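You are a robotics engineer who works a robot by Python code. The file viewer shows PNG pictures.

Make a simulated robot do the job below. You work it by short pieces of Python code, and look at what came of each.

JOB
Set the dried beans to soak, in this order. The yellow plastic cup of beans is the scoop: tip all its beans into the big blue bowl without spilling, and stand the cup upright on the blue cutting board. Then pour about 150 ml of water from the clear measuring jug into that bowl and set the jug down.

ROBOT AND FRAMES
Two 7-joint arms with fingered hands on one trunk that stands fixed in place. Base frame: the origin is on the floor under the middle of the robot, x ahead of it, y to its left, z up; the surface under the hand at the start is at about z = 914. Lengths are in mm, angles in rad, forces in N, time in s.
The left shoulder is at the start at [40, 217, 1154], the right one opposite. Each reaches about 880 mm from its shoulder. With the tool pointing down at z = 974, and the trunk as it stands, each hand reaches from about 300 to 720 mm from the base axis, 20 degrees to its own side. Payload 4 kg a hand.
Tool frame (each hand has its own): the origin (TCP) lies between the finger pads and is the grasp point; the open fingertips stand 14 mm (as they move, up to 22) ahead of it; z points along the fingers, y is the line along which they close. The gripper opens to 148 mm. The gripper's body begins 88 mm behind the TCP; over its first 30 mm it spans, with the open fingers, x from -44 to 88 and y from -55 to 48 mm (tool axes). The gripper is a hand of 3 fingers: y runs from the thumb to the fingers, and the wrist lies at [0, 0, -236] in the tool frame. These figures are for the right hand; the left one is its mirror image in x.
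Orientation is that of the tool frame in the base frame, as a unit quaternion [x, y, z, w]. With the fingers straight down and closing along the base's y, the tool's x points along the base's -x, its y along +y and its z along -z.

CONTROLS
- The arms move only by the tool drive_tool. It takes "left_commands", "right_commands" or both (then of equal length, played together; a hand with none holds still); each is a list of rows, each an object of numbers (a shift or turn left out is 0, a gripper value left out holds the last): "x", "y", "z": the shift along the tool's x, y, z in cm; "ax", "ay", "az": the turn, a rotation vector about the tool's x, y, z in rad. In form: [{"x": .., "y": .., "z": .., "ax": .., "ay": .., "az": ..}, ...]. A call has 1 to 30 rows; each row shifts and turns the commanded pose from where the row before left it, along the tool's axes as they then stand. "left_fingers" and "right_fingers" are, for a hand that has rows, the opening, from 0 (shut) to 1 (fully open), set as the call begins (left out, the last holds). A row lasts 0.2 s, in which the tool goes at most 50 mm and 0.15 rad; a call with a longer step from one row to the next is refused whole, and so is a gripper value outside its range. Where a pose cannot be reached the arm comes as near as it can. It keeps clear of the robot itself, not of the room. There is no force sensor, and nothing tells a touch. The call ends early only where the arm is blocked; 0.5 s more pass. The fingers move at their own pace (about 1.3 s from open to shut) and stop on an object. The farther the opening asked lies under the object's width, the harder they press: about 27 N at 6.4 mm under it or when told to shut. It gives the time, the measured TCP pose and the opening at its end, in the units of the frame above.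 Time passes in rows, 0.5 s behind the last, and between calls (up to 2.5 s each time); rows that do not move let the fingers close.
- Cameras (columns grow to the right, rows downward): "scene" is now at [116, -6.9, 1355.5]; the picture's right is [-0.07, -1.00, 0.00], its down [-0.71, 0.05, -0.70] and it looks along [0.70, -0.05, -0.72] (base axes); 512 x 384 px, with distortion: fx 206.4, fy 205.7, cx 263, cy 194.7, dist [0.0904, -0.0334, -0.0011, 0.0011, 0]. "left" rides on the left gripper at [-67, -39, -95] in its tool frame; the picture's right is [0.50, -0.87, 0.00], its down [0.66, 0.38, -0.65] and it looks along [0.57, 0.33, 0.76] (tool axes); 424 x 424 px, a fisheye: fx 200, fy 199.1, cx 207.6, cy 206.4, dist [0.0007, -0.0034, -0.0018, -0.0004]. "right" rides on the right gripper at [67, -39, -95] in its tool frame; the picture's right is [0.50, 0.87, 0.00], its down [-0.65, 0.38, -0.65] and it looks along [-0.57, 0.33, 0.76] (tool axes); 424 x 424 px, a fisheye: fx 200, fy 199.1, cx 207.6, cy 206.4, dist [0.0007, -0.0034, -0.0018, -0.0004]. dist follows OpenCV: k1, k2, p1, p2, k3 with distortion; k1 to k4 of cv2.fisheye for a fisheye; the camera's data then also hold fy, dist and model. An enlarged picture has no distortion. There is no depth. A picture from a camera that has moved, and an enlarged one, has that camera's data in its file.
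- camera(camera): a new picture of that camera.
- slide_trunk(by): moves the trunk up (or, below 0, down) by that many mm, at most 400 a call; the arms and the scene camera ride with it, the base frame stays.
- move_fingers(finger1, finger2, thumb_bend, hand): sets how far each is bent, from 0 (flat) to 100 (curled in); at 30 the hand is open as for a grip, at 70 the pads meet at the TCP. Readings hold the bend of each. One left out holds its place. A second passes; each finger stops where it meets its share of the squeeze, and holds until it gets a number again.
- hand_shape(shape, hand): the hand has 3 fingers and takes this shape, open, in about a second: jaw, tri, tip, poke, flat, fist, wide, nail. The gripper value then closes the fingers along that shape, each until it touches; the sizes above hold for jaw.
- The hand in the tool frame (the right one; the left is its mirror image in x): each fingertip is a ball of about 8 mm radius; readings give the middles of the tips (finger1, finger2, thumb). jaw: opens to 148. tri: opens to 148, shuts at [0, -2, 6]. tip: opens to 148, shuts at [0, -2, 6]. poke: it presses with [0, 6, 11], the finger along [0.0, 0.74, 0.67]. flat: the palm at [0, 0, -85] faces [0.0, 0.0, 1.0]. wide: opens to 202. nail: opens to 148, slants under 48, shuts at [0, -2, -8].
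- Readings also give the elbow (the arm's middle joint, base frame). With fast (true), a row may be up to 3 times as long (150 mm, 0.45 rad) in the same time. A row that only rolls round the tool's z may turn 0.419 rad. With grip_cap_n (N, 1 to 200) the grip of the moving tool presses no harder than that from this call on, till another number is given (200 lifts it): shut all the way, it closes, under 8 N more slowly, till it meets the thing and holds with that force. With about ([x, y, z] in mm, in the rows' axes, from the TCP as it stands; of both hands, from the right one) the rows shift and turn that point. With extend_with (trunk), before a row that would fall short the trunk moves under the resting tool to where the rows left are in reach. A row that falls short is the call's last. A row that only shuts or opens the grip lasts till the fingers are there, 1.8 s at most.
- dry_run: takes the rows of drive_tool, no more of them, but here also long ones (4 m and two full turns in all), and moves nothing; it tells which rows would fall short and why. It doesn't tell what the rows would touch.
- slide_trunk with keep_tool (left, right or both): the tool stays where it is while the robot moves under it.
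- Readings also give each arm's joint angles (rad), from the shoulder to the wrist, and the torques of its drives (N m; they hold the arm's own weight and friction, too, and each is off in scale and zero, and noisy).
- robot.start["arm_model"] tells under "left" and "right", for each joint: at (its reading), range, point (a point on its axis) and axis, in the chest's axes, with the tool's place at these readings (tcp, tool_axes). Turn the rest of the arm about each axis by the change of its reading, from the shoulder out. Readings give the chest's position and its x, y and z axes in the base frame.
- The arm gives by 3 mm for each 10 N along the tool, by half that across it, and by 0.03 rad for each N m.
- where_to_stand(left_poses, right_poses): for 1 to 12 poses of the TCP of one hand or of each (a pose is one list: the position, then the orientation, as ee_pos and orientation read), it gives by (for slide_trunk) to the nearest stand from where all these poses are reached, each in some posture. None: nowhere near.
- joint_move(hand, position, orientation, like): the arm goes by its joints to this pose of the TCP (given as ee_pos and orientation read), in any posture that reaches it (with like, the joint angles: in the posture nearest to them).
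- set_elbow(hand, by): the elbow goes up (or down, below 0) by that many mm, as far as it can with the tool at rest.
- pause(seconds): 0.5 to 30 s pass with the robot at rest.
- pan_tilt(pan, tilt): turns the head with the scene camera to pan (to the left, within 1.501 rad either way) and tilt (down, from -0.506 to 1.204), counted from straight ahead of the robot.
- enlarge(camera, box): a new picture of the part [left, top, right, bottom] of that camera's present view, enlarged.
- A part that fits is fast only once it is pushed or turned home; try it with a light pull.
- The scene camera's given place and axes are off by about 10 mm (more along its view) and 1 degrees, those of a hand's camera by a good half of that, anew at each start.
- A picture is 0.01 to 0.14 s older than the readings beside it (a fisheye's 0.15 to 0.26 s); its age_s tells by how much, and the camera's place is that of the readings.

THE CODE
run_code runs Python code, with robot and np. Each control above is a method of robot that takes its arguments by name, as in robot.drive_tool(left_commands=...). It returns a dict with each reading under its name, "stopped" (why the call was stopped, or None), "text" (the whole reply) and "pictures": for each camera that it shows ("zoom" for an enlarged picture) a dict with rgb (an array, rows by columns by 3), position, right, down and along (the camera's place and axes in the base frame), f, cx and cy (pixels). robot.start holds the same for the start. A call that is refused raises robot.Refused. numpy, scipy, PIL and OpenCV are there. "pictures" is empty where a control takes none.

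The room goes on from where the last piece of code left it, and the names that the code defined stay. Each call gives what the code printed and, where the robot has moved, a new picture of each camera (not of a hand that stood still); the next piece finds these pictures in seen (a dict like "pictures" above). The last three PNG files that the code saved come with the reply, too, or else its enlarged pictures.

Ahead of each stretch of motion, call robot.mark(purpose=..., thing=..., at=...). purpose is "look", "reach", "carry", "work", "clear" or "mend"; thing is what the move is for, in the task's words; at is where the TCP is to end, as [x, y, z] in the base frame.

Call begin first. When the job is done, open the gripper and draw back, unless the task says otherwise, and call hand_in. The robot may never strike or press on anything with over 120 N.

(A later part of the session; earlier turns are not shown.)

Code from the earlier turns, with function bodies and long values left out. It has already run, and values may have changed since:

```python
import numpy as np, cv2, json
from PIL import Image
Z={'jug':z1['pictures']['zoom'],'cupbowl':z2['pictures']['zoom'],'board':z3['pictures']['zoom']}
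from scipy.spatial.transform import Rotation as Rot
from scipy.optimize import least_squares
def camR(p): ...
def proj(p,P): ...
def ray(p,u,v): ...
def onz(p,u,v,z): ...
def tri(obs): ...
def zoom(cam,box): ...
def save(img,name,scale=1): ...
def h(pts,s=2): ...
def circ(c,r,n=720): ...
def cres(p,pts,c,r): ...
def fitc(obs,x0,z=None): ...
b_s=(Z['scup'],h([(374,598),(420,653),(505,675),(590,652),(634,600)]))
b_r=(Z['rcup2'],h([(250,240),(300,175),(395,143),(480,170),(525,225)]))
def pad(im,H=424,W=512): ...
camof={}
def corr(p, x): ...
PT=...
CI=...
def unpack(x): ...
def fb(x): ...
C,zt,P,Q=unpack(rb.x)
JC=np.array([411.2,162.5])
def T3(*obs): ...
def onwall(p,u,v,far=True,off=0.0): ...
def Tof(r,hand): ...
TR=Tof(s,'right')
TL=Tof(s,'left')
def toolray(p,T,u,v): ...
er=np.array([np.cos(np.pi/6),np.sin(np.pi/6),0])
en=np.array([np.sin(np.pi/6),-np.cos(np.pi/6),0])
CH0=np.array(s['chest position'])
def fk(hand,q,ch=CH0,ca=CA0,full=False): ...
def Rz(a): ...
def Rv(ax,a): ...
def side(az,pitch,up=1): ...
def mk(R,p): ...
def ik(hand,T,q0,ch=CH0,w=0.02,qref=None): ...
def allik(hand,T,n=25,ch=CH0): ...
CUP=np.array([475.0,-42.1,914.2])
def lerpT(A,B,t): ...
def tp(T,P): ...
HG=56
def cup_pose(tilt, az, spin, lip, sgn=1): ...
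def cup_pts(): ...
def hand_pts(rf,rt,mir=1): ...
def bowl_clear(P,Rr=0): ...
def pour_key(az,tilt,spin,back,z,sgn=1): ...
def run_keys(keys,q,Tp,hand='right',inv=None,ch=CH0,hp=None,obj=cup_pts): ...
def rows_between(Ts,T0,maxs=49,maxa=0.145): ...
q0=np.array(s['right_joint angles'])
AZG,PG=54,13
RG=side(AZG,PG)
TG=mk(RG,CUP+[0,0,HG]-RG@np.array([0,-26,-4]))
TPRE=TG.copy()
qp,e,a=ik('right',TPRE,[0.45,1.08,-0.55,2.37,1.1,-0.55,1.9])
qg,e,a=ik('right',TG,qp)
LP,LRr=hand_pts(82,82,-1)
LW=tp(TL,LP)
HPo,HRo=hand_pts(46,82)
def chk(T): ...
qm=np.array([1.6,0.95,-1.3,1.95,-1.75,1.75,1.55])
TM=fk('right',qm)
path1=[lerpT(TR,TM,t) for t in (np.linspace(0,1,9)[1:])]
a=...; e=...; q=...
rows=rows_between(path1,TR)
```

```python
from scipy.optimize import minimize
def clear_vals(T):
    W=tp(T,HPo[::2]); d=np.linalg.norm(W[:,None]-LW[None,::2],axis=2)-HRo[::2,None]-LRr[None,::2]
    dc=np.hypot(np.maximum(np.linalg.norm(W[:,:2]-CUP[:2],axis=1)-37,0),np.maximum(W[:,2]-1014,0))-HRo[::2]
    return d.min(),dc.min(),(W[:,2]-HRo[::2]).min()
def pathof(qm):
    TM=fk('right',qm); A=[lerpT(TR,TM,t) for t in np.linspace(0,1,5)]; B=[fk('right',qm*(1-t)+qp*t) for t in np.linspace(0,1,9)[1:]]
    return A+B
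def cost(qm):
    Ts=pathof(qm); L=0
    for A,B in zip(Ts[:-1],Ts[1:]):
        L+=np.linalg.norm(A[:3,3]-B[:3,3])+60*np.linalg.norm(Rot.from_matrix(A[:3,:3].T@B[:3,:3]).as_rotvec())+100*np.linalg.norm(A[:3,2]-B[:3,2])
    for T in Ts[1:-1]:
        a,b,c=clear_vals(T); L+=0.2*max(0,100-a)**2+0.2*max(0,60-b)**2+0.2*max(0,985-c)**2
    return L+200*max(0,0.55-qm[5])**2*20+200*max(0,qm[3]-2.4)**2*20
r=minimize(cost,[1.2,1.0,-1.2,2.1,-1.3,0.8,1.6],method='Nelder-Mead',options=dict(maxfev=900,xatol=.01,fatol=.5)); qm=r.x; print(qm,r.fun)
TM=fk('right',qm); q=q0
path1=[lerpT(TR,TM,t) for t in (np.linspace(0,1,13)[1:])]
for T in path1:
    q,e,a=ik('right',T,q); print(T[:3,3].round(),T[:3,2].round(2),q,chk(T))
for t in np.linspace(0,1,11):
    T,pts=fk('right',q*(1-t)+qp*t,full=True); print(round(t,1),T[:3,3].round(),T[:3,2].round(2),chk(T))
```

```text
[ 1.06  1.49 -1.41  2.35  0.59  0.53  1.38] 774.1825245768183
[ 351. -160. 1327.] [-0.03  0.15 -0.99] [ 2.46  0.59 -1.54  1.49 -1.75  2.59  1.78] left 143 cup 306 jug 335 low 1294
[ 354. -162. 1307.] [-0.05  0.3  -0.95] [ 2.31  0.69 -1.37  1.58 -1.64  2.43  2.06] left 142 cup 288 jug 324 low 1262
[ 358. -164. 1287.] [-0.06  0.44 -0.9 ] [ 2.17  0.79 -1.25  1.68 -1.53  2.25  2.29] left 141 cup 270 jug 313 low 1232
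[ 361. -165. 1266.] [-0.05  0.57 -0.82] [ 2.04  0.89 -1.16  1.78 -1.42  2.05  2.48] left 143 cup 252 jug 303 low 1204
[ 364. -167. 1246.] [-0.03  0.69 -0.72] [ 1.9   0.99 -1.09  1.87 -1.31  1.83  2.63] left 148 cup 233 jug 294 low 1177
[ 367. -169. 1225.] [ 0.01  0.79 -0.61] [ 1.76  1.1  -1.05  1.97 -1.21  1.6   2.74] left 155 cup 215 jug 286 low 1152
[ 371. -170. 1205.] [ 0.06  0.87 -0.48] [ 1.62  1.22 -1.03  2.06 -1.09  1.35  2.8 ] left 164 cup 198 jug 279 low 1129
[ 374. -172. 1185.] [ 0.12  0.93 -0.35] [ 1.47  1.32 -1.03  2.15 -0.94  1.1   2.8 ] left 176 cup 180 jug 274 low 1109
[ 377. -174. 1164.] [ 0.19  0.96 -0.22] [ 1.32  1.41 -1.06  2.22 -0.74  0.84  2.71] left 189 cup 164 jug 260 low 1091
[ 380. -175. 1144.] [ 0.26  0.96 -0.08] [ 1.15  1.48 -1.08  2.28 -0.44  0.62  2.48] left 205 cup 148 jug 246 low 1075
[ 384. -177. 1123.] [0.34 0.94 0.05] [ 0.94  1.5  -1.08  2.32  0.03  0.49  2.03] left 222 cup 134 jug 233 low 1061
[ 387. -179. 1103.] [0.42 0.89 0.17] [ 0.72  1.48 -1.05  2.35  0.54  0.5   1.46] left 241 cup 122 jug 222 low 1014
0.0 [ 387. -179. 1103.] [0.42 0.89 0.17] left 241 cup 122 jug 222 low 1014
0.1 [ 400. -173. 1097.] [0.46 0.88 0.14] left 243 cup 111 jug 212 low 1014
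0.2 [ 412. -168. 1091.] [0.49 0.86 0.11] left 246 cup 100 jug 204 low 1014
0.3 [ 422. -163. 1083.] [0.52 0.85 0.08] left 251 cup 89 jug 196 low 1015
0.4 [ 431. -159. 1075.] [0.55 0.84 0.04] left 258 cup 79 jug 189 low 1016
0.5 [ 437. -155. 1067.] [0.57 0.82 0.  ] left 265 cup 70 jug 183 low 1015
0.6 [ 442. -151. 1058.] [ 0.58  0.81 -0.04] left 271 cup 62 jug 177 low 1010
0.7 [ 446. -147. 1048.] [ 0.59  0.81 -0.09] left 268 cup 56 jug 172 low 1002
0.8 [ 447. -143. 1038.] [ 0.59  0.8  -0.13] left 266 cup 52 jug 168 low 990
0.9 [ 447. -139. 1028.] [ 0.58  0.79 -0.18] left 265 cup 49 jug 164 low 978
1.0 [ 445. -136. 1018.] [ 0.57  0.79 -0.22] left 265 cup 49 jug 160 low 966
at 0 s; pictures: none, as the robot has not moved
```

```python
def ang(A,B): return float(np.linalg.norm(Rot.from_matrix(A[:3,:3].T@B[:3,:3]).as_rotvec()))
def timed(dense,vmax=45,wmax=0.14,ramp=2,ramp_end=None):
    # dense: list of poses from start to end; returns poses at row times with eased ends
    ramp_end=ramp if ramp_end is None else ramp_end
    ds=[max(np.linalg.norm(A[:3,3]-B[:3,3])/vmax,ang(A,B)/wmax,1e-9) for A,B in zip(dense[:-1],dense[1:])]
    S=np.r_[0,np.cumsum(ds)]; tot=S[-1]
    for n in range(1,400):
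        v=np.array([min(1,(i+1)/(ramp+1),(n-i)/(ramp_end+1)) for i in range(n)])
        if v.sum()>=tot: break
    u=np.cumsum(v)/v.sum()*tot; out=[]
    for x in u:
        i=min(np.searchsorted(S,x,side='right')-1,len(ds)-1); out.append(lerpT(dense[i],dense[i+1],float(np.clip((x-S[i])/ds[i],0,1))))
    return out
def line(A,B,n=20): return [lerpT(A,B,t) for t in np.linspace(0,1,n)]
def show(r,hand):
    print('t',r['time_s'],'stopped',r['stopped'])
    for k in ('ee_pos','orientation','opening','bend','fingertips','joint angles','joint torques','elbow'): print(' ',k,r[hand+'_'+k])
    print('  chest',r['chest position'])
P1=timed(line(TR,TM),ramp=1); rows=rows_between(P1,TR); print(len(rows))
d=robot.dry_run(right_commands=rows); print(d['text'])
if 'every row is in reach' in d['text']:
    robot.mark(purpose='reach',thing='yellow plastic cup of beans',at=[float(v) for v in TG[:3,3].round()])
    r=robot.drive_tool(right_commands=rows); show(r,'right')
    q=np.array(r['right_joint angles'])
    for t in np.linspace(0,1,11):
        T,pts=fk('right',q*(1-t)+qp*t,full=True); print(round(t,1),T[:3,3].round(),T[:3,2].round(2),chk(T))
```

```text
17
every row is in reach
right fingertips at the last pose, as now bent (base frame): [[377.0, -182.0, 1186.0], [460.0, -198.0, 1072.0], [333.0, -136.0, 1059.0]]
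t 4.8 stopped None
  ee_pos [387.9, -178.6, 1104.2]
  orientation [0.414, 0.493, 0.74, -0.195]
  opening 147.7
  bend [30.0, 30.0, 30.0]
  fingertips [[71.9, 41.2, 5.8], [-71.0, 40.7, 6.5], [-0.2, -81.9, 6.6]]
  joint angles [0.585, 1.477, -0.887, 2.365, 0.52, 0.473, 1.496]
  joint torques [6.02, 10.48, 5.76, 1.46, 0.37, 0.75, 0.0]
  elbow [85.9, -578.9, 1117.7]
  chest [3.5, -1.5, 1152.5]
0.0 [ 385. -177. 1108.] [0.42 0.89 0.17] left 237 cup 123 jug 221 low 1018
0.1 [ 399. -173. 1102.] [0.46 0.87 0.15] left 240 cup 114 jug 212 low 1017
0.2 [ 411. -169. 1095.] [0.5  0.86 0.12] left 244 cup 102 jug 204 low 1017
0.3 [ 422. -166. 1087.] [0.53 0.84 0.09] left 251 cup 91 jug 198 low 1017
0.4 [ 431. -162. 1079.] [0.56 0.83 0.05] left 258 cup 81 jug 191 low 1017
0.5 [ 438. -158. 1070.] [0.58 0.82 0.01] left 266 cup 71 jug 186 low 1017
0.6 [ 443. -154. 1060.] [ 0.59  0.81 -0.03] left 272 cup 63 jug 180 low 1012
0.7 [ 446. -150. 1049.] [ 0.6   0.8  -0.08] left 269 cup 57 jug 175 low 1004
0.8 [ 448. -146. 1039.] [ 0.6   0.79 -0.13] left 267 cup 52 jug 170 low 991
0.9 [ 447. -141. 1028.] [ 0.59  0.79 -0.18] left 266 cup 49 jug 165 low 978
1.0 [ 445. -136. 1018.] [ 0.57  0.79 -0.22] left 265 cup 49 jug 160 low 966
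at 5 s; pictures: scene, right
```

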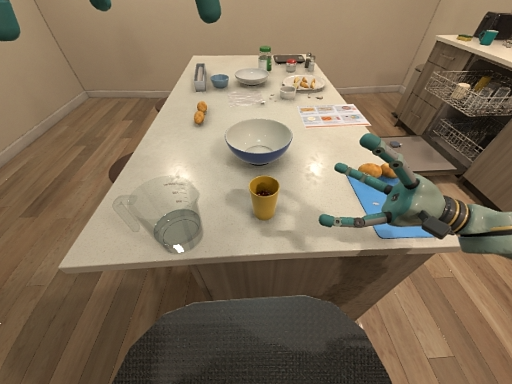

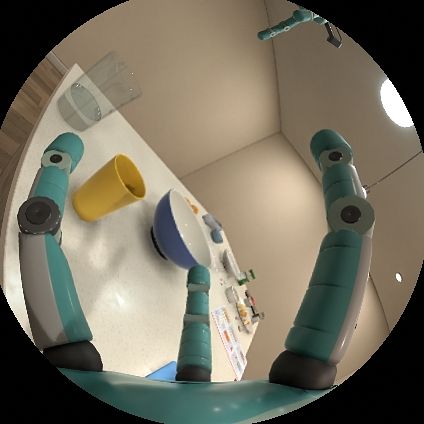

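```python
def over(p,curves,name=None,scale=2,pts=None,stretch=False):
    im=p['rgb'].astype(float)
    if stretch: lo,hi=np.percentile(im,[2,99.5]); im=np.clip((im-lo)/(hi-lo)*255,0,255)
    im=np.array(Image.fromarray(im.astype(np.uint8)).resize((int(im.shape[1]*scale),int(im.shape[0]*scale)),Image.BICUBIC))
    for c in curves:
        for u,v in proj(p,c)*scale+(scale-1)/2:
            if np.isfinite(u) and abs(u)<5000 and abs(v)<5000: cv2.circle(im,(int(round(u)),int(round(v))),1,(255,0,0),-1)
    if pts is not None:
        for u,v in proj(p,pts)*scale+(scale-1)/2: cv2.drawMarker(im,(int(round(u)),int(round(v))),(255,0,255),cv2.MARKER_CROSS,12,1)
    if name: save(im,name)
    return im
r1=r; T1=Tof(r,'right')
Z['v_hand']=zoom('scene',[310,125,430,240]); Z['v_cup']=zoom('right',[65,145,155,230]); Z['v_jug']=zoom('right',[50,42,150,138])
over(corr(Z['v_hand'],C['scene']),[],'a.png',pts=tp(T1,np.array(r['right_fingertips'])))
over(corr(Z['v_cup'],C['right']),[circ([475.4,-41.9,1013.8],36.9,40),circ([474.4,-42.4,916],29.5,40)],'b.png')
over(corr(Z['v_jug'],C['right']),[circ([411.1,162.7,1059.5],59.8,40),circ([411.2,162.4,957.5],50.8,40)],'c.png',stretch=True)
print(Z['v_hand']['position'])
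```

```text
[ 115.3   -8.3 1354.2]
at 5 s; pictures: a.png, b.png, c.png
```

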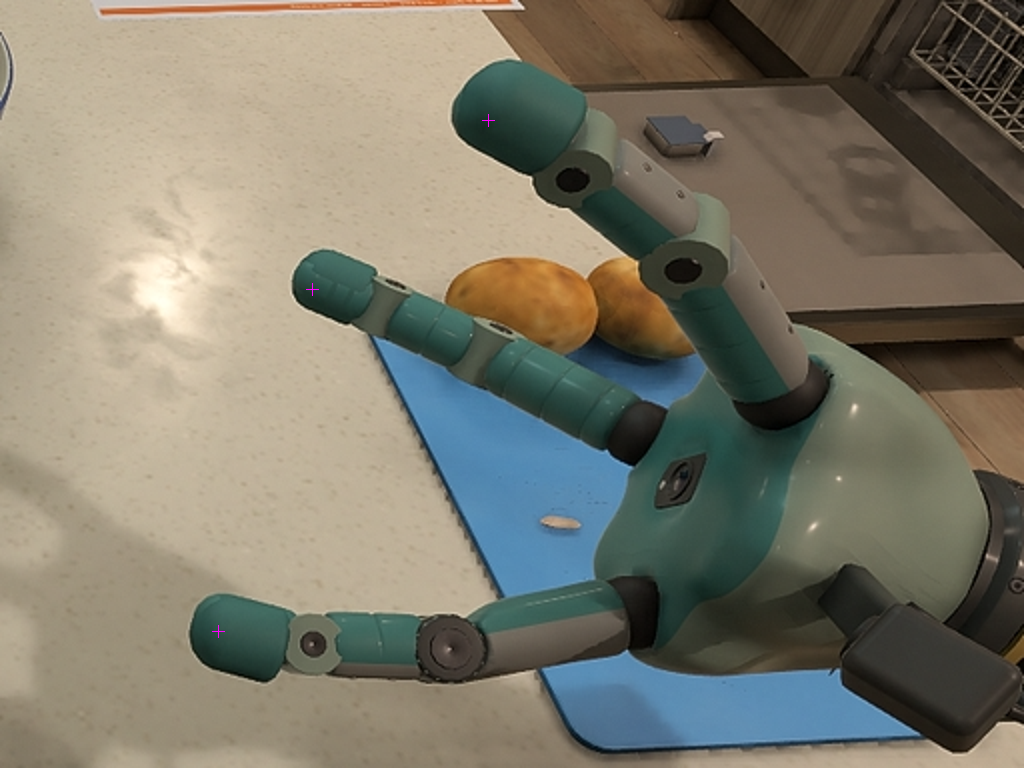

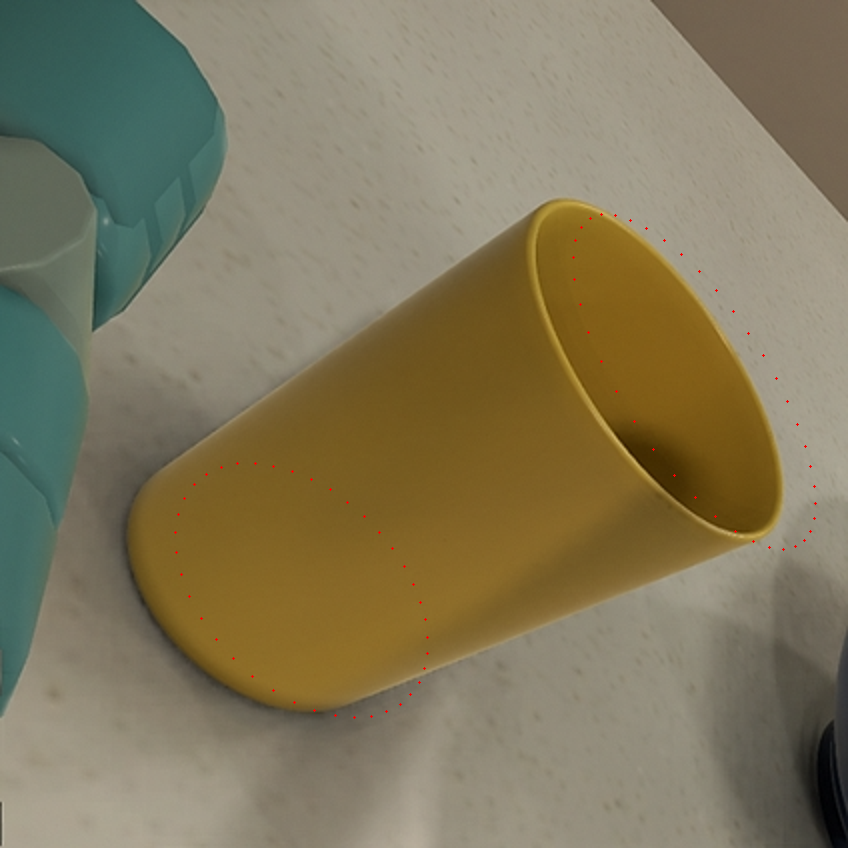

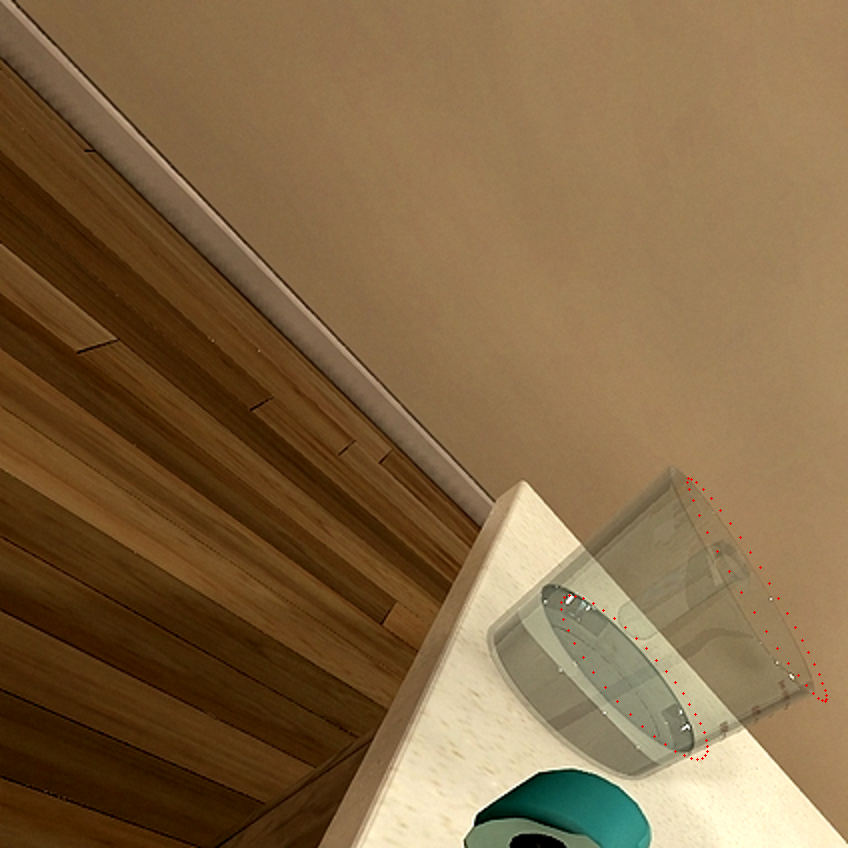

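```python
camof.update(v_hand='scene',v_cup='right',v_jug='right')
CI['cup'].append(('v_cup',h([(527,250),(565,199),(660,248),(745,360),(783,480),(745,540),(650,480),(570,375)])))
CI['water'].append(('v_jug',h([(542,595),(557,584),(620,620),(672,680),(693,735),(682,751),(620,712),(565,650)])))
CI['cupb']=[('scup',b_s[1]),('rcup2',b_r[1]),('v_cup',h([(127,540),(150,615),(200,668),(260,703),(320,712)]))]
PT['cL'].append(('v_jug',*h([524,481])))
KN=[('v_hand',*h(uv),X) for uv,X in zip([(492,108),(318,279),(222,632)],tp(T1,np.array(r1['right_fingertips'])))]
pose_of={k:(camof[k],tuple(np.round(Z[k]['position'],0))) for k in camof}
def bundle(x_init=None):
    poses=sorted(set((camof[k],tuple(np.round(Z[k]['position'],0))) for k in camof))
    pidx={k:poses.index((camof[k],tuple(np.round(Z[k]['position'],0)))) for k in camof}
    x=np.r_[C['scene'],C['left'],C['right'],zt]
    for k in PT: x=np.r_[x,P[k] if k in P else tri([(Z[a],u,v) for a,u,v in PT[k]])[0]]
    for k in CI: x=np.r_[x,Q.get(k,[475,-42,916,29.5])]
    n0=len(x); x=np.r_[x,np.zeros(6*len(poses))]
    def f(x):
        C,zt,P,Q=unpack(x); E=x[n0:].reshape(-1,6); r=[]
        r+=list(C['scene']/np.array([6,6,10,.012,.012,.012]))
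        for c in('left','right'): r+=list(C[c]/np.array([3.5,3.5,6,.007,.007,.007]))
        r+=list((E/np.array([.7,.7,.7,.002,.002,.002])).ravel())
        r.append((zt-914)/4)
        cam={k:corr(Z[k],C[camof[k]]+E[pidx[k]]) for k in camof}
        for k,ob in PT.items():
            for a,u,v in ob:
                p=cam[a]; d=ray(p,u,v); w=P[k]-p['position']; r+=list((w-d*(w@d))/0.8)
        for a,u,v,X in KN:
            p=cam[a]; d=ray(p,u,v); w=X-p['position']; r+=list((w-d*(w@d))/1.5)
        r+=[(P['cL'][2]-zt+1)/1,(P['cR'][2]-zt+1)/1,(P['cb'][2]-zt-6)/3,(P['cs'][2]-P['cb'][2])/1,(Q['cupb'][2]-zt-2)/1.5]
        r+=list((Q['cupb'][:2]-Q['cup'][:2])/.4)+list((Q['water'][:2]-Q['jrim'][:2])/.4)
        for k,ob in CI.items():
            for a,pts in ob: r+=list(np.array(cres(cam[a],pts,Q[k][:3],Q[k][3]))/0.8)
        return np.array(r)
    rb=least_squares(f,x,x_scale='jac',max_nfev=15)
    out=unpack(rb.x); print('rms',np.sqrt(np.mean(rb.fun**2)),'zt',out[1])
    with np.printoptions(precision=3):
        for d in (out[0],out[2],out[3]):
            for k,v in d.items(): print(k,v)
        print(rb.x[n0:].reshape(-1,6))
    return out
C,zt,P,Q=bundle()
```

```text
rms 0.5939808948260417 zt 915.6997629357021
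scene [ 6.412  1.324  2.285 -0.003 -0.002 -0.011]
left [ 2.482 -1.558 -1.541  0.008  0.001  0.006]
right [ 5.23  -4.752 10.614  0.002  0.006 -0.004]
cL [348.242 398.867 914.635]
cR [ 348.908 -491.387  914.913]
cb [ 479.602 -347.672  922.855]
cs [ 470.289 -449.435  922.758]
ml [ 462.479  178.521 1036.932]
t750 [ 463.232  162.878 1011.419]
cup [ 470.836  -41.151 1015.327   36.238]
bowl [ 723.987  -39.516 1006.332  108.252]
water [407.247 159.46  960.416  49.937]
jrim [ 407.219  159.574 1060.49    58.726]
cupb [470.896 -41.256 917.315  28.396]
[[ 0.099 -0.062 -0.021  0.001  0.     0.   ]
 [ 0.069  0.055  0.435 -0.001 -0.    -0.   ]
 [ 0.14  -0.245 -0.291  0.001  0.001  0.   ]
 [ 0.132 -0.052 -0.012  0.     0.     0.   ]
 [-0.045  0.07   0.023 -0.    -0.    -0.   ]]
at 5 s; pictures: none, as the robot has not moved
```

```python
CUP=np.array([472.0,-41.4,915.0])
TG=mk(RG,CUP+[0,0,HG]-RG@np.array([0,-26,-4]))
TPRE=TG.copy(); TPRE[:3,3]=TG[:3,3]+RG@np.array([0,5,-100])+[0,0,26]
qp,e,a=ik('right',TPRE,qp); print(TPRE[:3,3],qp,e)
def quat(T): return [float(v) for v in Rot.from_matrix(T[:3,:3]).as_quat()]
r=robot.joint_move(hand='right',position=[float(v) for v in TPRE[:3,3]],orientation=quat(TPRE),like=[float(v) for v in qp]); show(r,'right')
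r=robot.move_fingers(finger1=50,finger2=50,hand='right'); show(r,'right')
```

```text
[ 442.1 -135.3 1018.6] [ 0.48  1.13 -0.59  2.41  1.21 -0.56  1.9 ] 0.000932259216465708
t 6.8 stopped None
  ee_pos [440.6, -134.4, 1017.9]
  orientation [0.696, 0.354, 0.556, -0.283]
  opening 147.7
  bend [30.0, 30.0, 30.0]
  fingertips [[71.9, 41.2, 5.8], [-71.0, 40.7, 6.5], [-0.2, -81.9, 6.6]]
  joint angles [0.597, 1.189, -0.747, 2.424, 1.073, -0.468, 2.014]
  joint torques [8.56, 8.88, 6.12, 1.92, -0.11, 0.9, 0.03]
  elbow [144.2, -546.3, 1036.1]
  chest [3.8, -1.3, 1152.1]
t 8.2 stopped None
  ee_pos [440.4, -134.6, 1017.8]
  orientation [0.696, 0.354, 0.557, -0.283]
  opening 99.1
  bend [48.0, 48.0, 32.0]
  fingertips [[42.2, 24.4, 6.9], [-42.0, 24.3, 7.2], [-0.2, -81.9, 6.6]]
  joint angles [0.595, 1.189, -0.745, 2.424, 1.072, -0.466, 2.012]
  joint torques [8.74, 8.41, 5.8, 1.5, -0.04, 0.82, 0.03]
  elbow [145.7, -550.1, 1034.7]
  chest [3.8, -1.3, 1152.1]
at 8 s; pictures: scene, right
```

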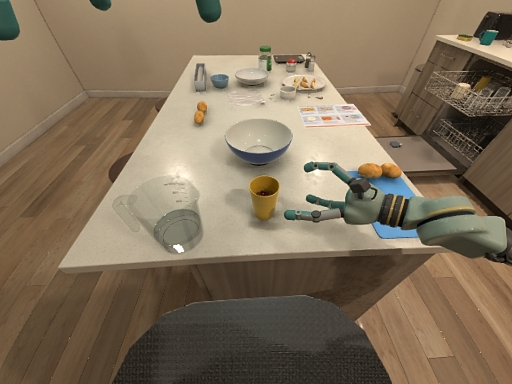

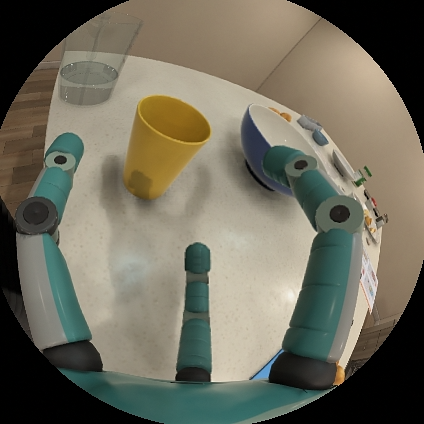

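```python
r2=r; T2=Tof(r,'right')
Z['p_hand']=zoom('scene',[275,145,395,240]); Z['p_cup']=zoom('right',[112,88,222,205]); Z['p_jug']=zoom('right',[50,8,150,112])
over(corr(Z['p_hand'],C['scene']),[],'a.png',pts=tp(T2,np.array(r['right_fingertips'])))
over(corr(Z['p_cup'],C['right']),[circ(Q['cup'][:3],Q['cup'][3],40),circ(Q['cupb'][:3],Q['cupb'][3],40)],'b.png')
over(corr(Z['p_jug'],C['right']),[circ(Q['jrim'][:3],Q['jrim'][3],40),circ(Q['water'][:3],Q['water'][3],40)],'c.png',stretch=True)
o,d=toolray(corr(seen['right'],C['right']),T2,339,213); 
for nm,uv in {'big':(339,213),'bigout':(363,216),'small':(301,165),'tip':(277,160)}.items():
    o,d=toolray(seen['right'],T2,*uv); L=[]
    for xx in (0,8,10):
        X=o+d*(xx-o@en)/(d@en); L.append((round(float(X@er),1),round(float(X[2]),1)))
    print('f1',nm,L)
```

```text
f1 big [(63.2, -44.4), (60.5, -50.4), (59.8, -51.9)]
f1 bigout [(71.5, -50.8), (67.8, -56.0), (66.9, -57.4)]
f1 small [(61.0, -4.2), (58.6, -15.0), (58.0, -17.7)]
f1 tip [(50.6, 10.2), (49.4, -2.3), (49.1, -5.5)]
at 8 s; pictures: a.png, b.png, c.png
```

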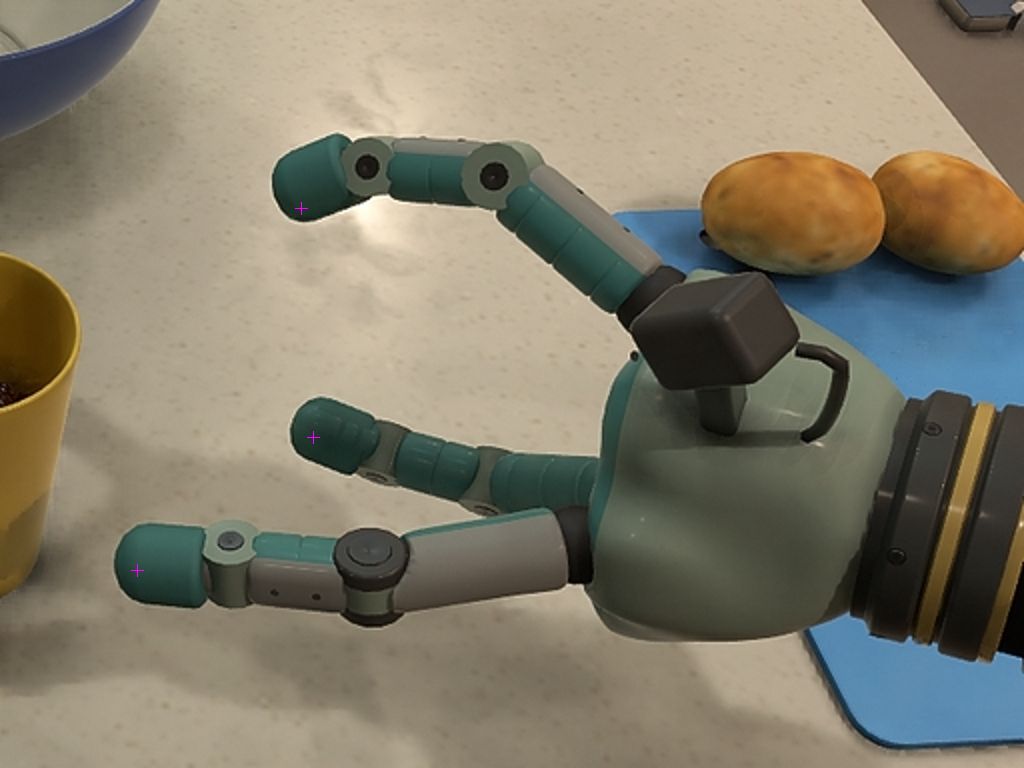

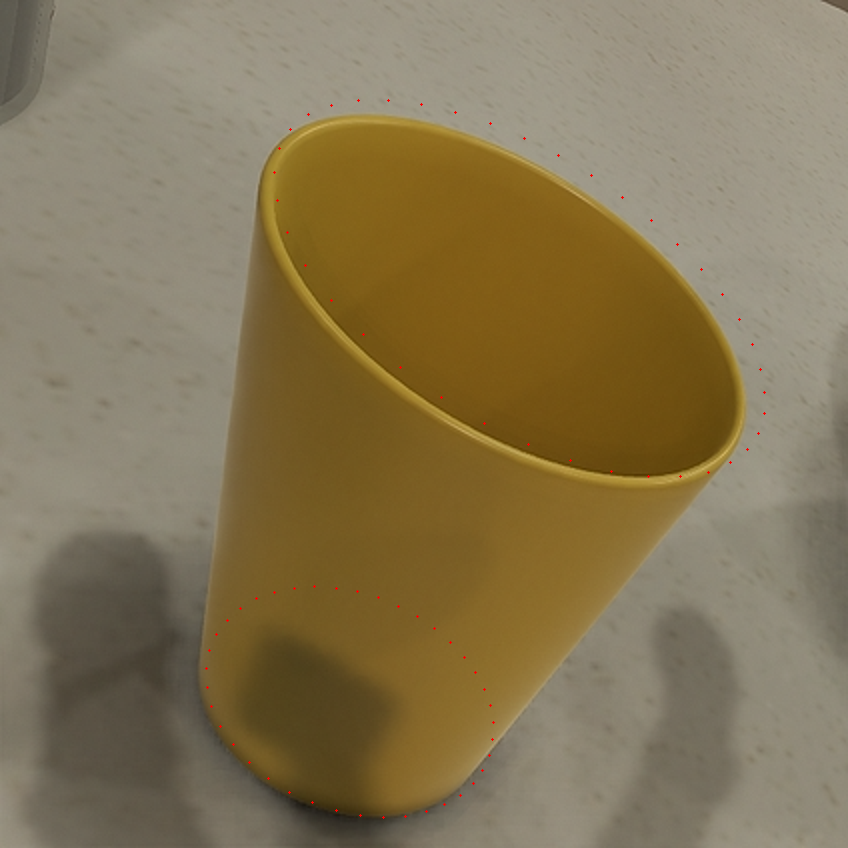

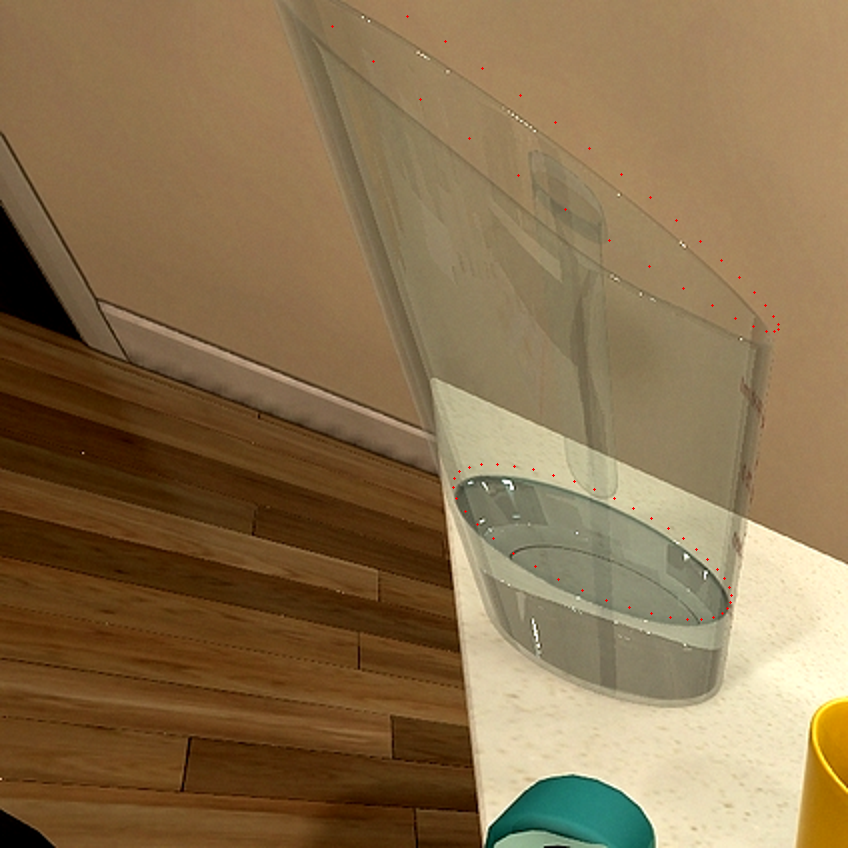

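```python
camof.update(p_hand='scene',p_cup='right',p_jug='right')
CI['cup'].append(('p_cup',h([(259,195),(290,133),(365,115),(500,147),(620,220),(710,312),(745,410),(715,468),(640,487),(520,464),(400,396),(300,295)])))
CI['cupb'].append(('p_cup',h([(199,680),(230,750),(300,802),(380,818),(450,800)])))
CI['water'].append(('p_jug',h([(455,493),(490,475),(580,493),(680,545),(729,600),(680,625),(580,602),(490,550)])))
PT['cL'].append(('p_jug',*h([433,378])))
def vis(tips):
    t=np.array(tips,float); rr=np.linalg.norm(t[:,:2],axis=1,keepdims=True); t[:,:2]*=(rr+2.5)/rr; return t
KN=[('v_hand',*h(uv),X) for uv,X in zip([(492,108),(318,279),(222,632)],tp(T1,vis(r1['right_fingertips'])))]
KN+=[('p_hand',*h(uv),X) for uv,X in zip([(302,186),(319,429),(146,565)],tp(T2,vis(r2['right_fingertips'])))]
C,zt,P,Q=bundle()
```

```text
rms 0.6086165783119935 zt 914.1203848647626
scene [ 5.137  2.879 -2.871 -0.004 -0.003 -0.011]
left [ 1.419  1.72  -2.87   0.007  0.001  0.006]
right [ 6.308 -5.232  6.451  0.001  0.005 -0.004]
cL [345.823 404.277 913.1  ]
cR [ 346.459 -494.386  913.337]
cb [ 478.403 -349.477  921.276]
cs [ 468.992 -452.164  921.189]
ml [ 461.319  181.823 1036.102]
t750 [ 462.061  166.008 1010.356]
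cup [ 469.645  -40.075 1014.584   36.604]
bowl [ 725.666  -38.358 1005.101  109.407]
water [405.485 162.594 958.61   50.532]
jrim [ 405.489  162.688 1059.885   59.343]
cupb [469.828 -40.18  915.406  28.708]
[[ 0.057  0.069 -0.039  0.001  0.     0.   ]
 [-0.451 -0.113  0.785 -0.001 -0.001 -0.001]
 [ 0.293 -0.237 -0.378  0.001  0.001 -0.   ]
 [ 0.411  0.14  -0.319 -0.    -0.001  0.001]
 [ 0.036 -0.379 -0.119  0.001  0.    -0.   ]
 [-0.186  0.334  0.04  -0.001 -0.001  0.001]
 [ 0.22   0.084  0.065  0.     0.    -0.001]]
at 8 s; pictures: none, as the robot has not moved
```

```python
CUP=np.array([469.7,-40.1,914.1]); BOWL=np.array([725.7,-38.4,1005.0]); JC=np.array([405.5,162.6])
HG=63; RG=side(54,12)
TG=mk(RG,CUP+[0,0,HG]-RG@np.array([0,-26.5,4]))
def bez(Ts,n=30):
    out=[]
    for t in np.linspace(0,1,n):
        L=list(Ts)
        while len(L)>1: L=[lerpT(a,b,t) for a,b in zip(L[:-1],L[1:])]
        out.append(L[0])
    return out
mid=mk(RG,TG[:3,3]+RG@np.array([0,3,-50]))
Pp=timed(bez([T2,mid,TG]),vmax=26,ramp=1,ramp_end=2); rows=rows_between(Pp,T2); print(len(rows),TG[:3,3])
Wp=[tp(T,np.array(r2['right_fingertips'])) for T in Pp]
for W in Wp: print((np.linalg.norm(W[:,:2]-CUP[:2],axis=1)-(28.7+7.9*(W[:,2]-914)/100)-8).round(1),W[:,2].round())
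d=robot.dry_run(right_commands=rows); print(d['text'])
if 'every row is in reach' in d['text']:
    r=robot.drive_tool(right_commands=rows); show(r,'right'); T3_=Tof(r,'right'); print(np.linalg.inv(TG)@T3_)
```

```text
6 [488.84 -58.84 977.93]
[41.  62.  48.8] [1051.  969. 1010.]
[27.4 46.7 35.2] [1040.  958.  999.]
[15.5 32.1 23.3] [1031.  948.  989.]
[ 7.7 19.8 15.2] [1023.  941.  982.]
[ 6.5 14.3 13.4] [1019.  937.  978.]
[ 7.3 12.7 13.8] [1018.  935.  976.]
every row is in reach
right fingertips at the last pose, as now bent (base frame): [[519.0, -61.0, 1017.0], [509.0, -75.0, 937.0], [427.0, -7.0, 977.0]]
t 9.8 stopped None
  ee_pos [490.5, -59.7, 977.5]
  orientation [0.695, 0.354, 0.557, -0.284]
  opening 97.5
  bend [50.0, 50.0, 32.0]
  fingertips [[38.4, 23.1, 6.1], [-38.9, 23.4, 6.6], [-0.2, -81.9, 6.6]]
  joint angles [0.635, 0.843, -0.815, 2.271, 0.953, -0.663, 2.047]
  joint torques [11.33, 5.02, 5.81, 2.59, -0.15, 0.68, 0.04]
  elbow [210.4, -474.4, 953.8]
  chest [4.4, -1.8, 1151.7]
[[ 1.   -0.   -0.01 -0.36]
 [ 0.    1.   -0.    1.85]
 [ 0.01  0.    1.    0.37]
 [ 0.    0.    0.    1.  ]]
at 10 s; pictures: scene, right
```

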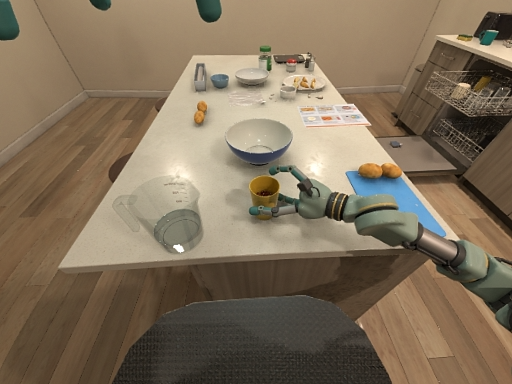

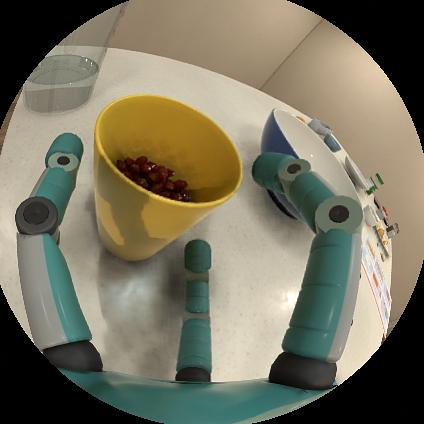

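```python
r=robot.move_fingers(finger1=66,finger2=68,thumb_bend=45,hand='right'); show(r,'right'); r4=r; T4=Tof(r,'right')
Z['g_hand']=zoom('scene',[235,155,335,235])
over(corr(Z['g_hand'],C['scene']),[circ(Q['cup'][:3],Q['cup'][3],40),circ(Q['cupb'][:3],Q['cupb'][3],40)],'a.png',pts=tp(T4,np.array(r['right_fingertips'])))
pr4=robot.camera(camera='right')['pictures']['right']
over(corr(pr4,C['right']),[circ(Q['cup'][:3],Q['cup'][3],40),circ(Q['cupb'][:3],Q['cupb'][3],40)],'b.png',pts=tp(T4,np.array(r['right_fingertips'])))
print(tp(T4,np.array(r['right_fingertips']))-CUP)
```

```text
t 11.2 stopped None
  ee_pos [490.0, -59.6, 977.3]
  orientation [0.696, 0.355, 0.556, -0.284]
  opening 65.0
  bend [60.0, 60.0, 45.0]
  fingertips [[19.1, 18.9, 8.6], [-17.8, 16.9, 10.2], [-0.6, -58.7, 5.3]]
  joint angles [0.634, 0.843, -0.815, 2.271, 0.953, -0.665, 2.049]
  joint torques [12.37, 6.03, 6.07, 2.49, -0.06, 0.79, 0.02]
  elbow [210.4, -474.4, 953.8]
  chest [4.1, -1.9, 1151.6]
[[ 43.01 -20.39  79.92]
 [ 37.51 -24.53  43.58]
 [-24.28  19.02  61.48]]
at 12 s; pictures: scene, right, a.png, b.png
```

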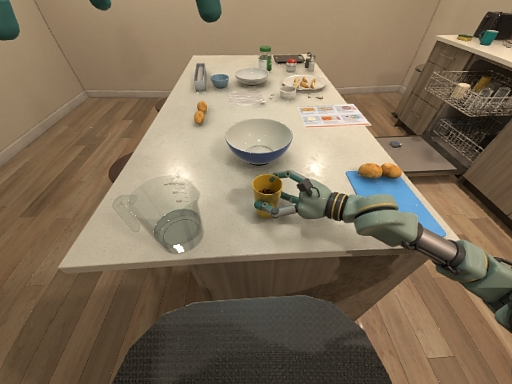

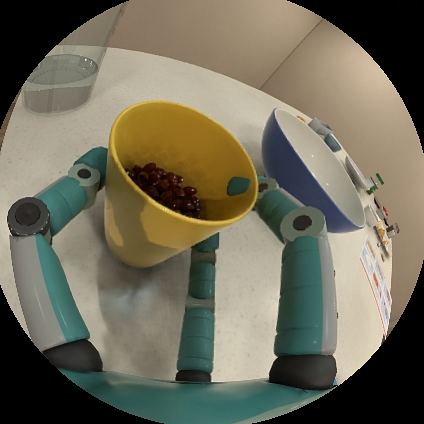

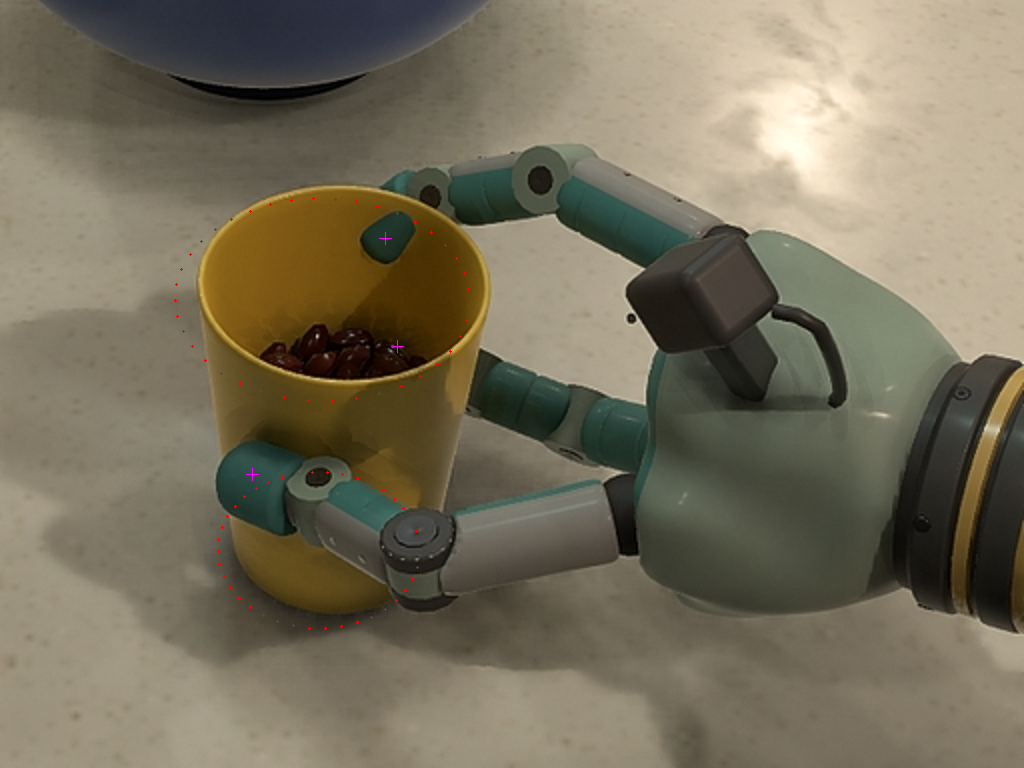

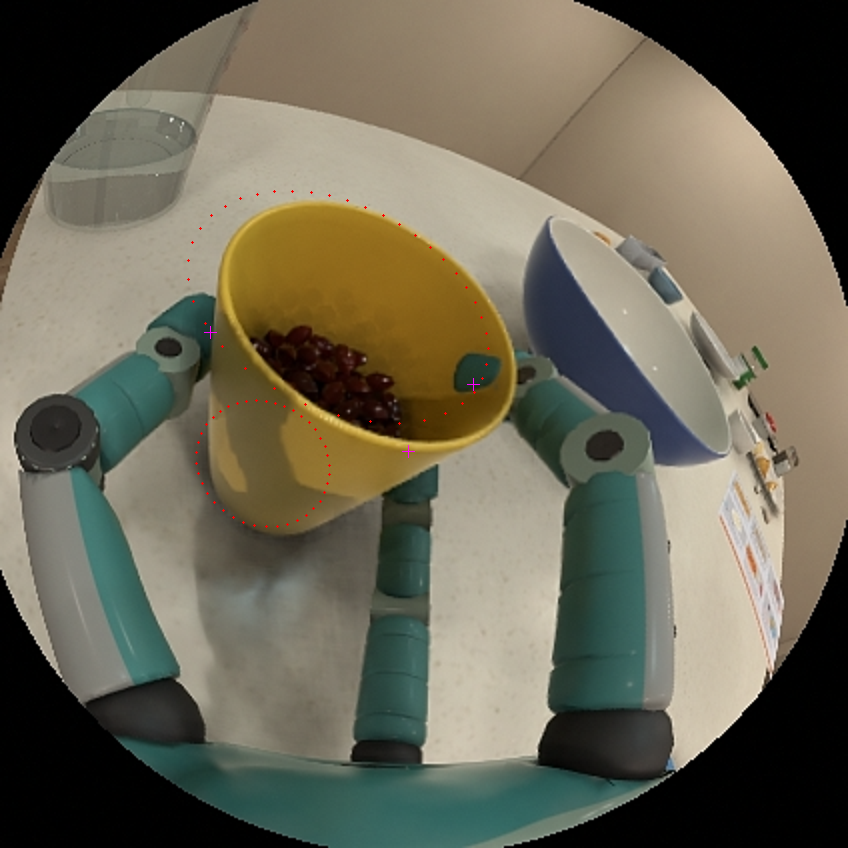

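```python
from scipy.spatial import cKDTree
def pose_from(x,T0): return T0@mk(Rot.from_rotvec([x[3],x[4],x[5] if len(x)>5 else 0]).as_matrix(),x[:3])
def ray_curve_res(p,pts,W):
    # distance (mm) from each pixel ray to the 3D curve W
    out=[]; V=W-p['position']
    for u,v in pts:
        d=ray(p,u,v); E=V-np.outer(V@d,d); i=np.argmin((E**2).sum(1)); a=E[i]; t=E[(i+1)%len(E)]-E[i-1]; t/=np.linalg.norm(t)+1e-12
        out.append(np.cross(t,a)@d)
    return out
def fit_obj(T0,obs,prior=(30,30,30,.3,.3)):
    def f(x):
        T=pose_from(x,T0); return np.r_[np.concatenate([ray_curve_res(p,pts,tp(T,cur)) for p,pts,cur in obs]),x/np.array(prior)]
    r=least_squares(f,np.zeros(len(prior)),x_scale=[1,1,1]+[.01]*(len(prior)-3)); return pose_from(r.x,T0),r.x,float(np.sqrt(np.mean(r.fun**2)))
CRIM=circ([0,0,100.4],36.6); CBOT=circ([0,0,1.3],28.7)
gs=corr(Z['g_hand'],C['scene']); gr=corr(pr4,C['right'])
obs=[(gs,h([(198,280),(240,212),(340,185),(440,210),(490,285),(450,353),(350,383),(250,362)]),CRIM),
     (gs,h([(234,565),(270,600),(330,614),(385,602)]),CBOT),
     (gr,h([(218,280),(250,218),(315,200),(400,225),(480,295),(516,375),(490,430),(420,448),(330,422),(260,362)]),CRIM),
     (gr,h([(215,490),(240,522),(275,534)]),CBOT)]
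TC,x,e=fit_obj(mk(Rz(54),CUP),obs); print(x,np.degrees(x[3:]),e); CinT=np.linalg.inv(T4)@TC; print(CinT)
tips=tp(np.linalg.inv(CinT),np.array(r4['right_fingertips'])); print(tips,np.linalg.norm(tips[:,:2],axis=1)-(28.7+7.9*tips[:,2]/100))
```

```text
[-0.78 -5.53  0.24  0.02 -0.01] [ 1.31 -0.46] 0.5111179123623072
[[  0.23   0.02   0.97 -60.74]
 [  0.    -1.     0.02 -22.31]
 [  0.97  -0.    -0.23  16.91]
 [  0.     0.     0.     1.  ]]
[[ 10.21 -39.41  80.53]
 [  3.33 -38.23  44.2 ]
 [  2.39  37.75  60.38]] [5.65 6.18 4.35]
at 12 s; pictures: none, as the robot has not moved
```

```python
def hand_pts2(tips,mir=1):
    P=[];Rr=[]
    for tip in np.array(tips,float):
        rt=np.linalg.norm(tip[:2]); e=np.r_[tip[:2]/rt,0]
        e0=min([np.array([np.cos(a),np.sin(a),0]) for a in np.radians([30,150,270])],key=lambda v:-v@e)
        rk=52+0.17*rt+(8 if e0[1]<0 else 0)
        J=[e0*32+[0,0,-98],e0*rk+[0,0,-50],(e0*(rk*0.45)+e*(rt*0.55+4))+[0,0,-16],tip]
        for a,b in zip(J[:-1],J[1:]):
            for t in np.linspace(0,1,5): P.append(a*(1-t)+b*t); Rr.append(11)
    for z,r_ in((-88,48),(-110,52),(-136,48),(-170,38),(-200,45),(-236,50)):
        for p in circ([0,0,z],r_,24): P.append(p); Rr.append(0)
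    P.append([mir*72,-41,-105]); Rr.append(24); P.append([mir*55,-32,-135]); Rr.append(12)
    return np.array(P),np.array(Rr)
HP,HRr=hand_pts2(r4['right_fingertips'])
BR=109.4
PK=[(0,0,75,1122),(20,3,55,1116),(35,6,42,1102),(48,9,36,1086),(60,13,32,1066),(75,19,30,1042),(90,25,28,1020),(105,29,26,1008),(120,33,22,1006),(135,38,16,1012)]
from scipy.interpolate import PchipInterpolator
pk=PchipInterpolator([k[0] for k in PK],[k[1:] for k in PK])
AZP=42
def cupP(t): sp,b,z=pk(t); return pour_key(AZP,t,sp,b,z)
TiC=np.linalg.inv(CinT)
def tool_of(Tc): return Tc@TiC
K0=TC; K1=mk(TC[:3,:3],TC[:3,3]+[0,0,135]); K3=cupP(35); K2=mk(cupP(0)[:3,:3],[K3[0,3]-150,K3[1,3]-5,1052])
dense=[tool_of(T) for T in bez([K0,K1,K2,K3],40)]
q=np.array(r4['right_joint angles'])
Pc=timed(dense,vmax=30,wmax=0.09,ramp=3,ramp_end=3); print(len(Pc))
def report(Ts,q,hand,obj,OinT,hp,ch=CH0):
    for T in Ts:
        q,e,a=ik(hand,T,q,ch); To=T@OinT
        print(T[:3,3].round(),'tilt %.0f'%np.degrees(np.arccos(np.clip(To[2,2],-1,1))),q,'el',fk(hand,q,ch,full=True)[1][3].round(),'err %.0f'%e,'obj %.0f hand %.0f'%(bowl_clear(tp(To,obj)),bowl_clear(tp(T,hp[0]),hp[1])),'low %.0f'%tp(To,obj)[:,2].min())
    return q
q=report(Pc,q,'right',cup_pts(),CinT,(HP,HRr))
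q=report([tool_of(cupP(t)) for t in range(45,136,10)],q,'right',cup_pts(),CinT,(HP,HRr))
print(robot.dry_run(right_commands=rows_between(Pc+[tool_of(cupP(t)) for t in range(55,136,20)],T4))['text'])
```

```text
17
[490. -60. 985.] tilt 1 [ 0.65  0.84 -0.82  2.27  0.96 -0.67  2.05] el [ 215. -475.  959.] err 0 obj 105 hand 93 low 921
[492. -61. 999.] tilt 1 [ 0.68  0.85 -0.81  2.28  0.99 -0.71  2.08] el [ 221. -476.  966.] err 0 obj 104 hand 92 low 935
[ 497.  -63. 1020.] tilt 1 [ 0.74  0.85 -0.81  2.29  1.04 -0.74  2.12] el [ 231. -477.  979.] err 0 obj 101 hand 91 low 956
[ 511.  -70. 1045.] tilt 1 [ 0.82  0.86 -0.81  2.26  1.1  -0.78  2.13] el [ 243. -479.  996.] err 0 obj 89 hand 82 low 981
[ 531.  -79. 1065.] tilt 0 [ 0.9   0.86 -0.81  2.21  1.17 -0.79  2.11] el [ 254. -480. 1012.] err 0 obj 72 hand 73 low 1001
[ 554.  -88. 1080.] tilt 1 [ 0.96  0.86 -0.82  2.14  1.23 -0.8   2.06] el [ 263. -479. 1025.] err 0 obj 51 hand 67 low 1015
[ 579.  -97. 1091.] tilt 2 [ 1.02  0.85 -0.83  2.06  1.29 -0.79  1.99] el [ 273. -475. 1036.] err 0 obj 34 hand 65 low 1025
[ 605. -106. 1099.] tilt 4 [ 1.07  0.82 -0.85  1.97  1.34 -0.79  1.9 ] el [ 283. -470. 1044.] err 0 obj 30 hand 67 low 1032
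[ 633. -114. 1105.] tilt 7 [ 1.11  0.8  -0.86  1.87  1.38 -0.79  1.8 ] el [ 294. -462. 1051.] err 0 obj 32 hand 69 low 1036
[ 661. -120. 1109.] tilt 10 [ 1.15  0.76 -0.87  1.76  1.42 -0.78  1.68] el [ 305. -452. 1056.] err 0 obj 33 hand 72 low 1038
[ 689. -125. 1111.] tilt 13 [ 1.18  0.72 -0.88  1.65  1.46 -0.78  1.54] el [ 318. -439. 1061.] err 0 obj 35 hand 75 low 1038
[ 718. -128. 1112.] tilt 18 [ 1.21  0.66 -0.89  1.52  1.5  -0.77  1.38] el [ 331. -423. 1065.] err 0 obj 37 hand 78 low 1036
[ 746. -128. 1111.] tilt 23 [ 1.24  0.6  -0.89  1.39  1.53 -0.77  1.2 ] el [ 345. -405. 1069.] err 0 obj 35 hand 79 low 1033
[ 770. -127. 1109.] tilt 28 [ 1.26  0.54 -0.88  1.27  1.57 -0.76  1.02] el [ 357. -386. 1073.] err 0 obj 31 hand 75 low 1030
[ 785. -124. 1108.] tilt 31 [ 1.27  0.5  -0.88  1.18  1.59 -0.76  0.89] el [ 365. -371. 1075.] err 0 obj 26 hand 72 low 1027
[ 795. -122. 1106.] tilt 34 [ 1.28  0.47 -0.87  1.13  1.61 -0.76  0.8 ] el [ 370. -362. 1077.] err 0 obj 22 hand 69 low 1025
[ 799. -121. 1105.] tilt 35 [ 1.29  0.45 -0.86  1.1   1.62 -0.75  0.75] el [ 372. -357. 1078.] err 0 obj 20 hand 68 low 1024
[ 796. -115. 1105.] tilt 45 [ 1.29  0.46 -0.89  1.14  1.55 -0.75  0.67] el [ 371. -359. 1079.] err 0 obj 20 hand 60 low 1025
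[ 791. -109. 1101.] tilt 55 [ 1.3   0.47 -0.92  1.18  1.48 -0.77  0.59] el [ 371. -360. 1081.] err 0 obj 21 hand 50 low 1023
[ 787. -102. 1095.] tilt 65 [ 1.31  0.47 -0.96  1.21  1.41 -0.79  0.53] el [ 372. -359. 1085.] err 0 obj 22 hand 40 low 1022
[ 783.  -95. 1088.] tilt 75 [ 1.33  0.46 -1.01  1.26  1.31 -0.84  0.51] el [ 374. -358. 1089.] err 0 obj 22 hand 33 low 1023
[ 777.  -87. 1080.] tilt 85 [ 1.34  0.46 -1.06  1.31  1.19 -0.91  0.53] el [ 376. -354. 1092.] err 0 obj 20 hand 27 low 1025
[ 770.  -77. 1075.] tilt 95 [ 1.34  0.44 -1.1   1.38  1.04 -0.98  0.56] el [ 378. -349. 1091.] err 0 obj 23 hand 26 low 1015
[ 763.  -68. 1072.] tilt 105 [ 1.34  0.42 -1.13  1.46  0.9  -1.08  0.6 ] el [ 380. -342. 1088.] err 0 obj 31 hand 24 low 1008
[ 754.  -57. 1073.] tilt 115 [ 1.34  0.39 -1.17  1.52  0.77 -1.19  0.63] el [ 383. -332. 1085.] err 0 obj 44 hand 13 low 1006
[ 745.  -45. 1073.] tilt 125 [ 1.34  0.36 -1.22  1.57  0.66 -1.32  0.66] el [ 387. -318. 1083.] err 0 obj 58 hand 2 low 1007
[ 736.  -33. 1077.] tilt 135 [ 1.34  0.3  -1.27  1.6   0.58 -1.47  0.67] el [ 391. -299. 1080.] err 0 obj 76 hand -4 low 1012
every row is in reach
right fingertips at the last pose, as now bent (base frame): [[741.0, -6.0, 1072.0], [751.0, -29.0, 1100.0], [736.0, -82.0, 1046.0]]
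at 15 s; pictures: scene
```

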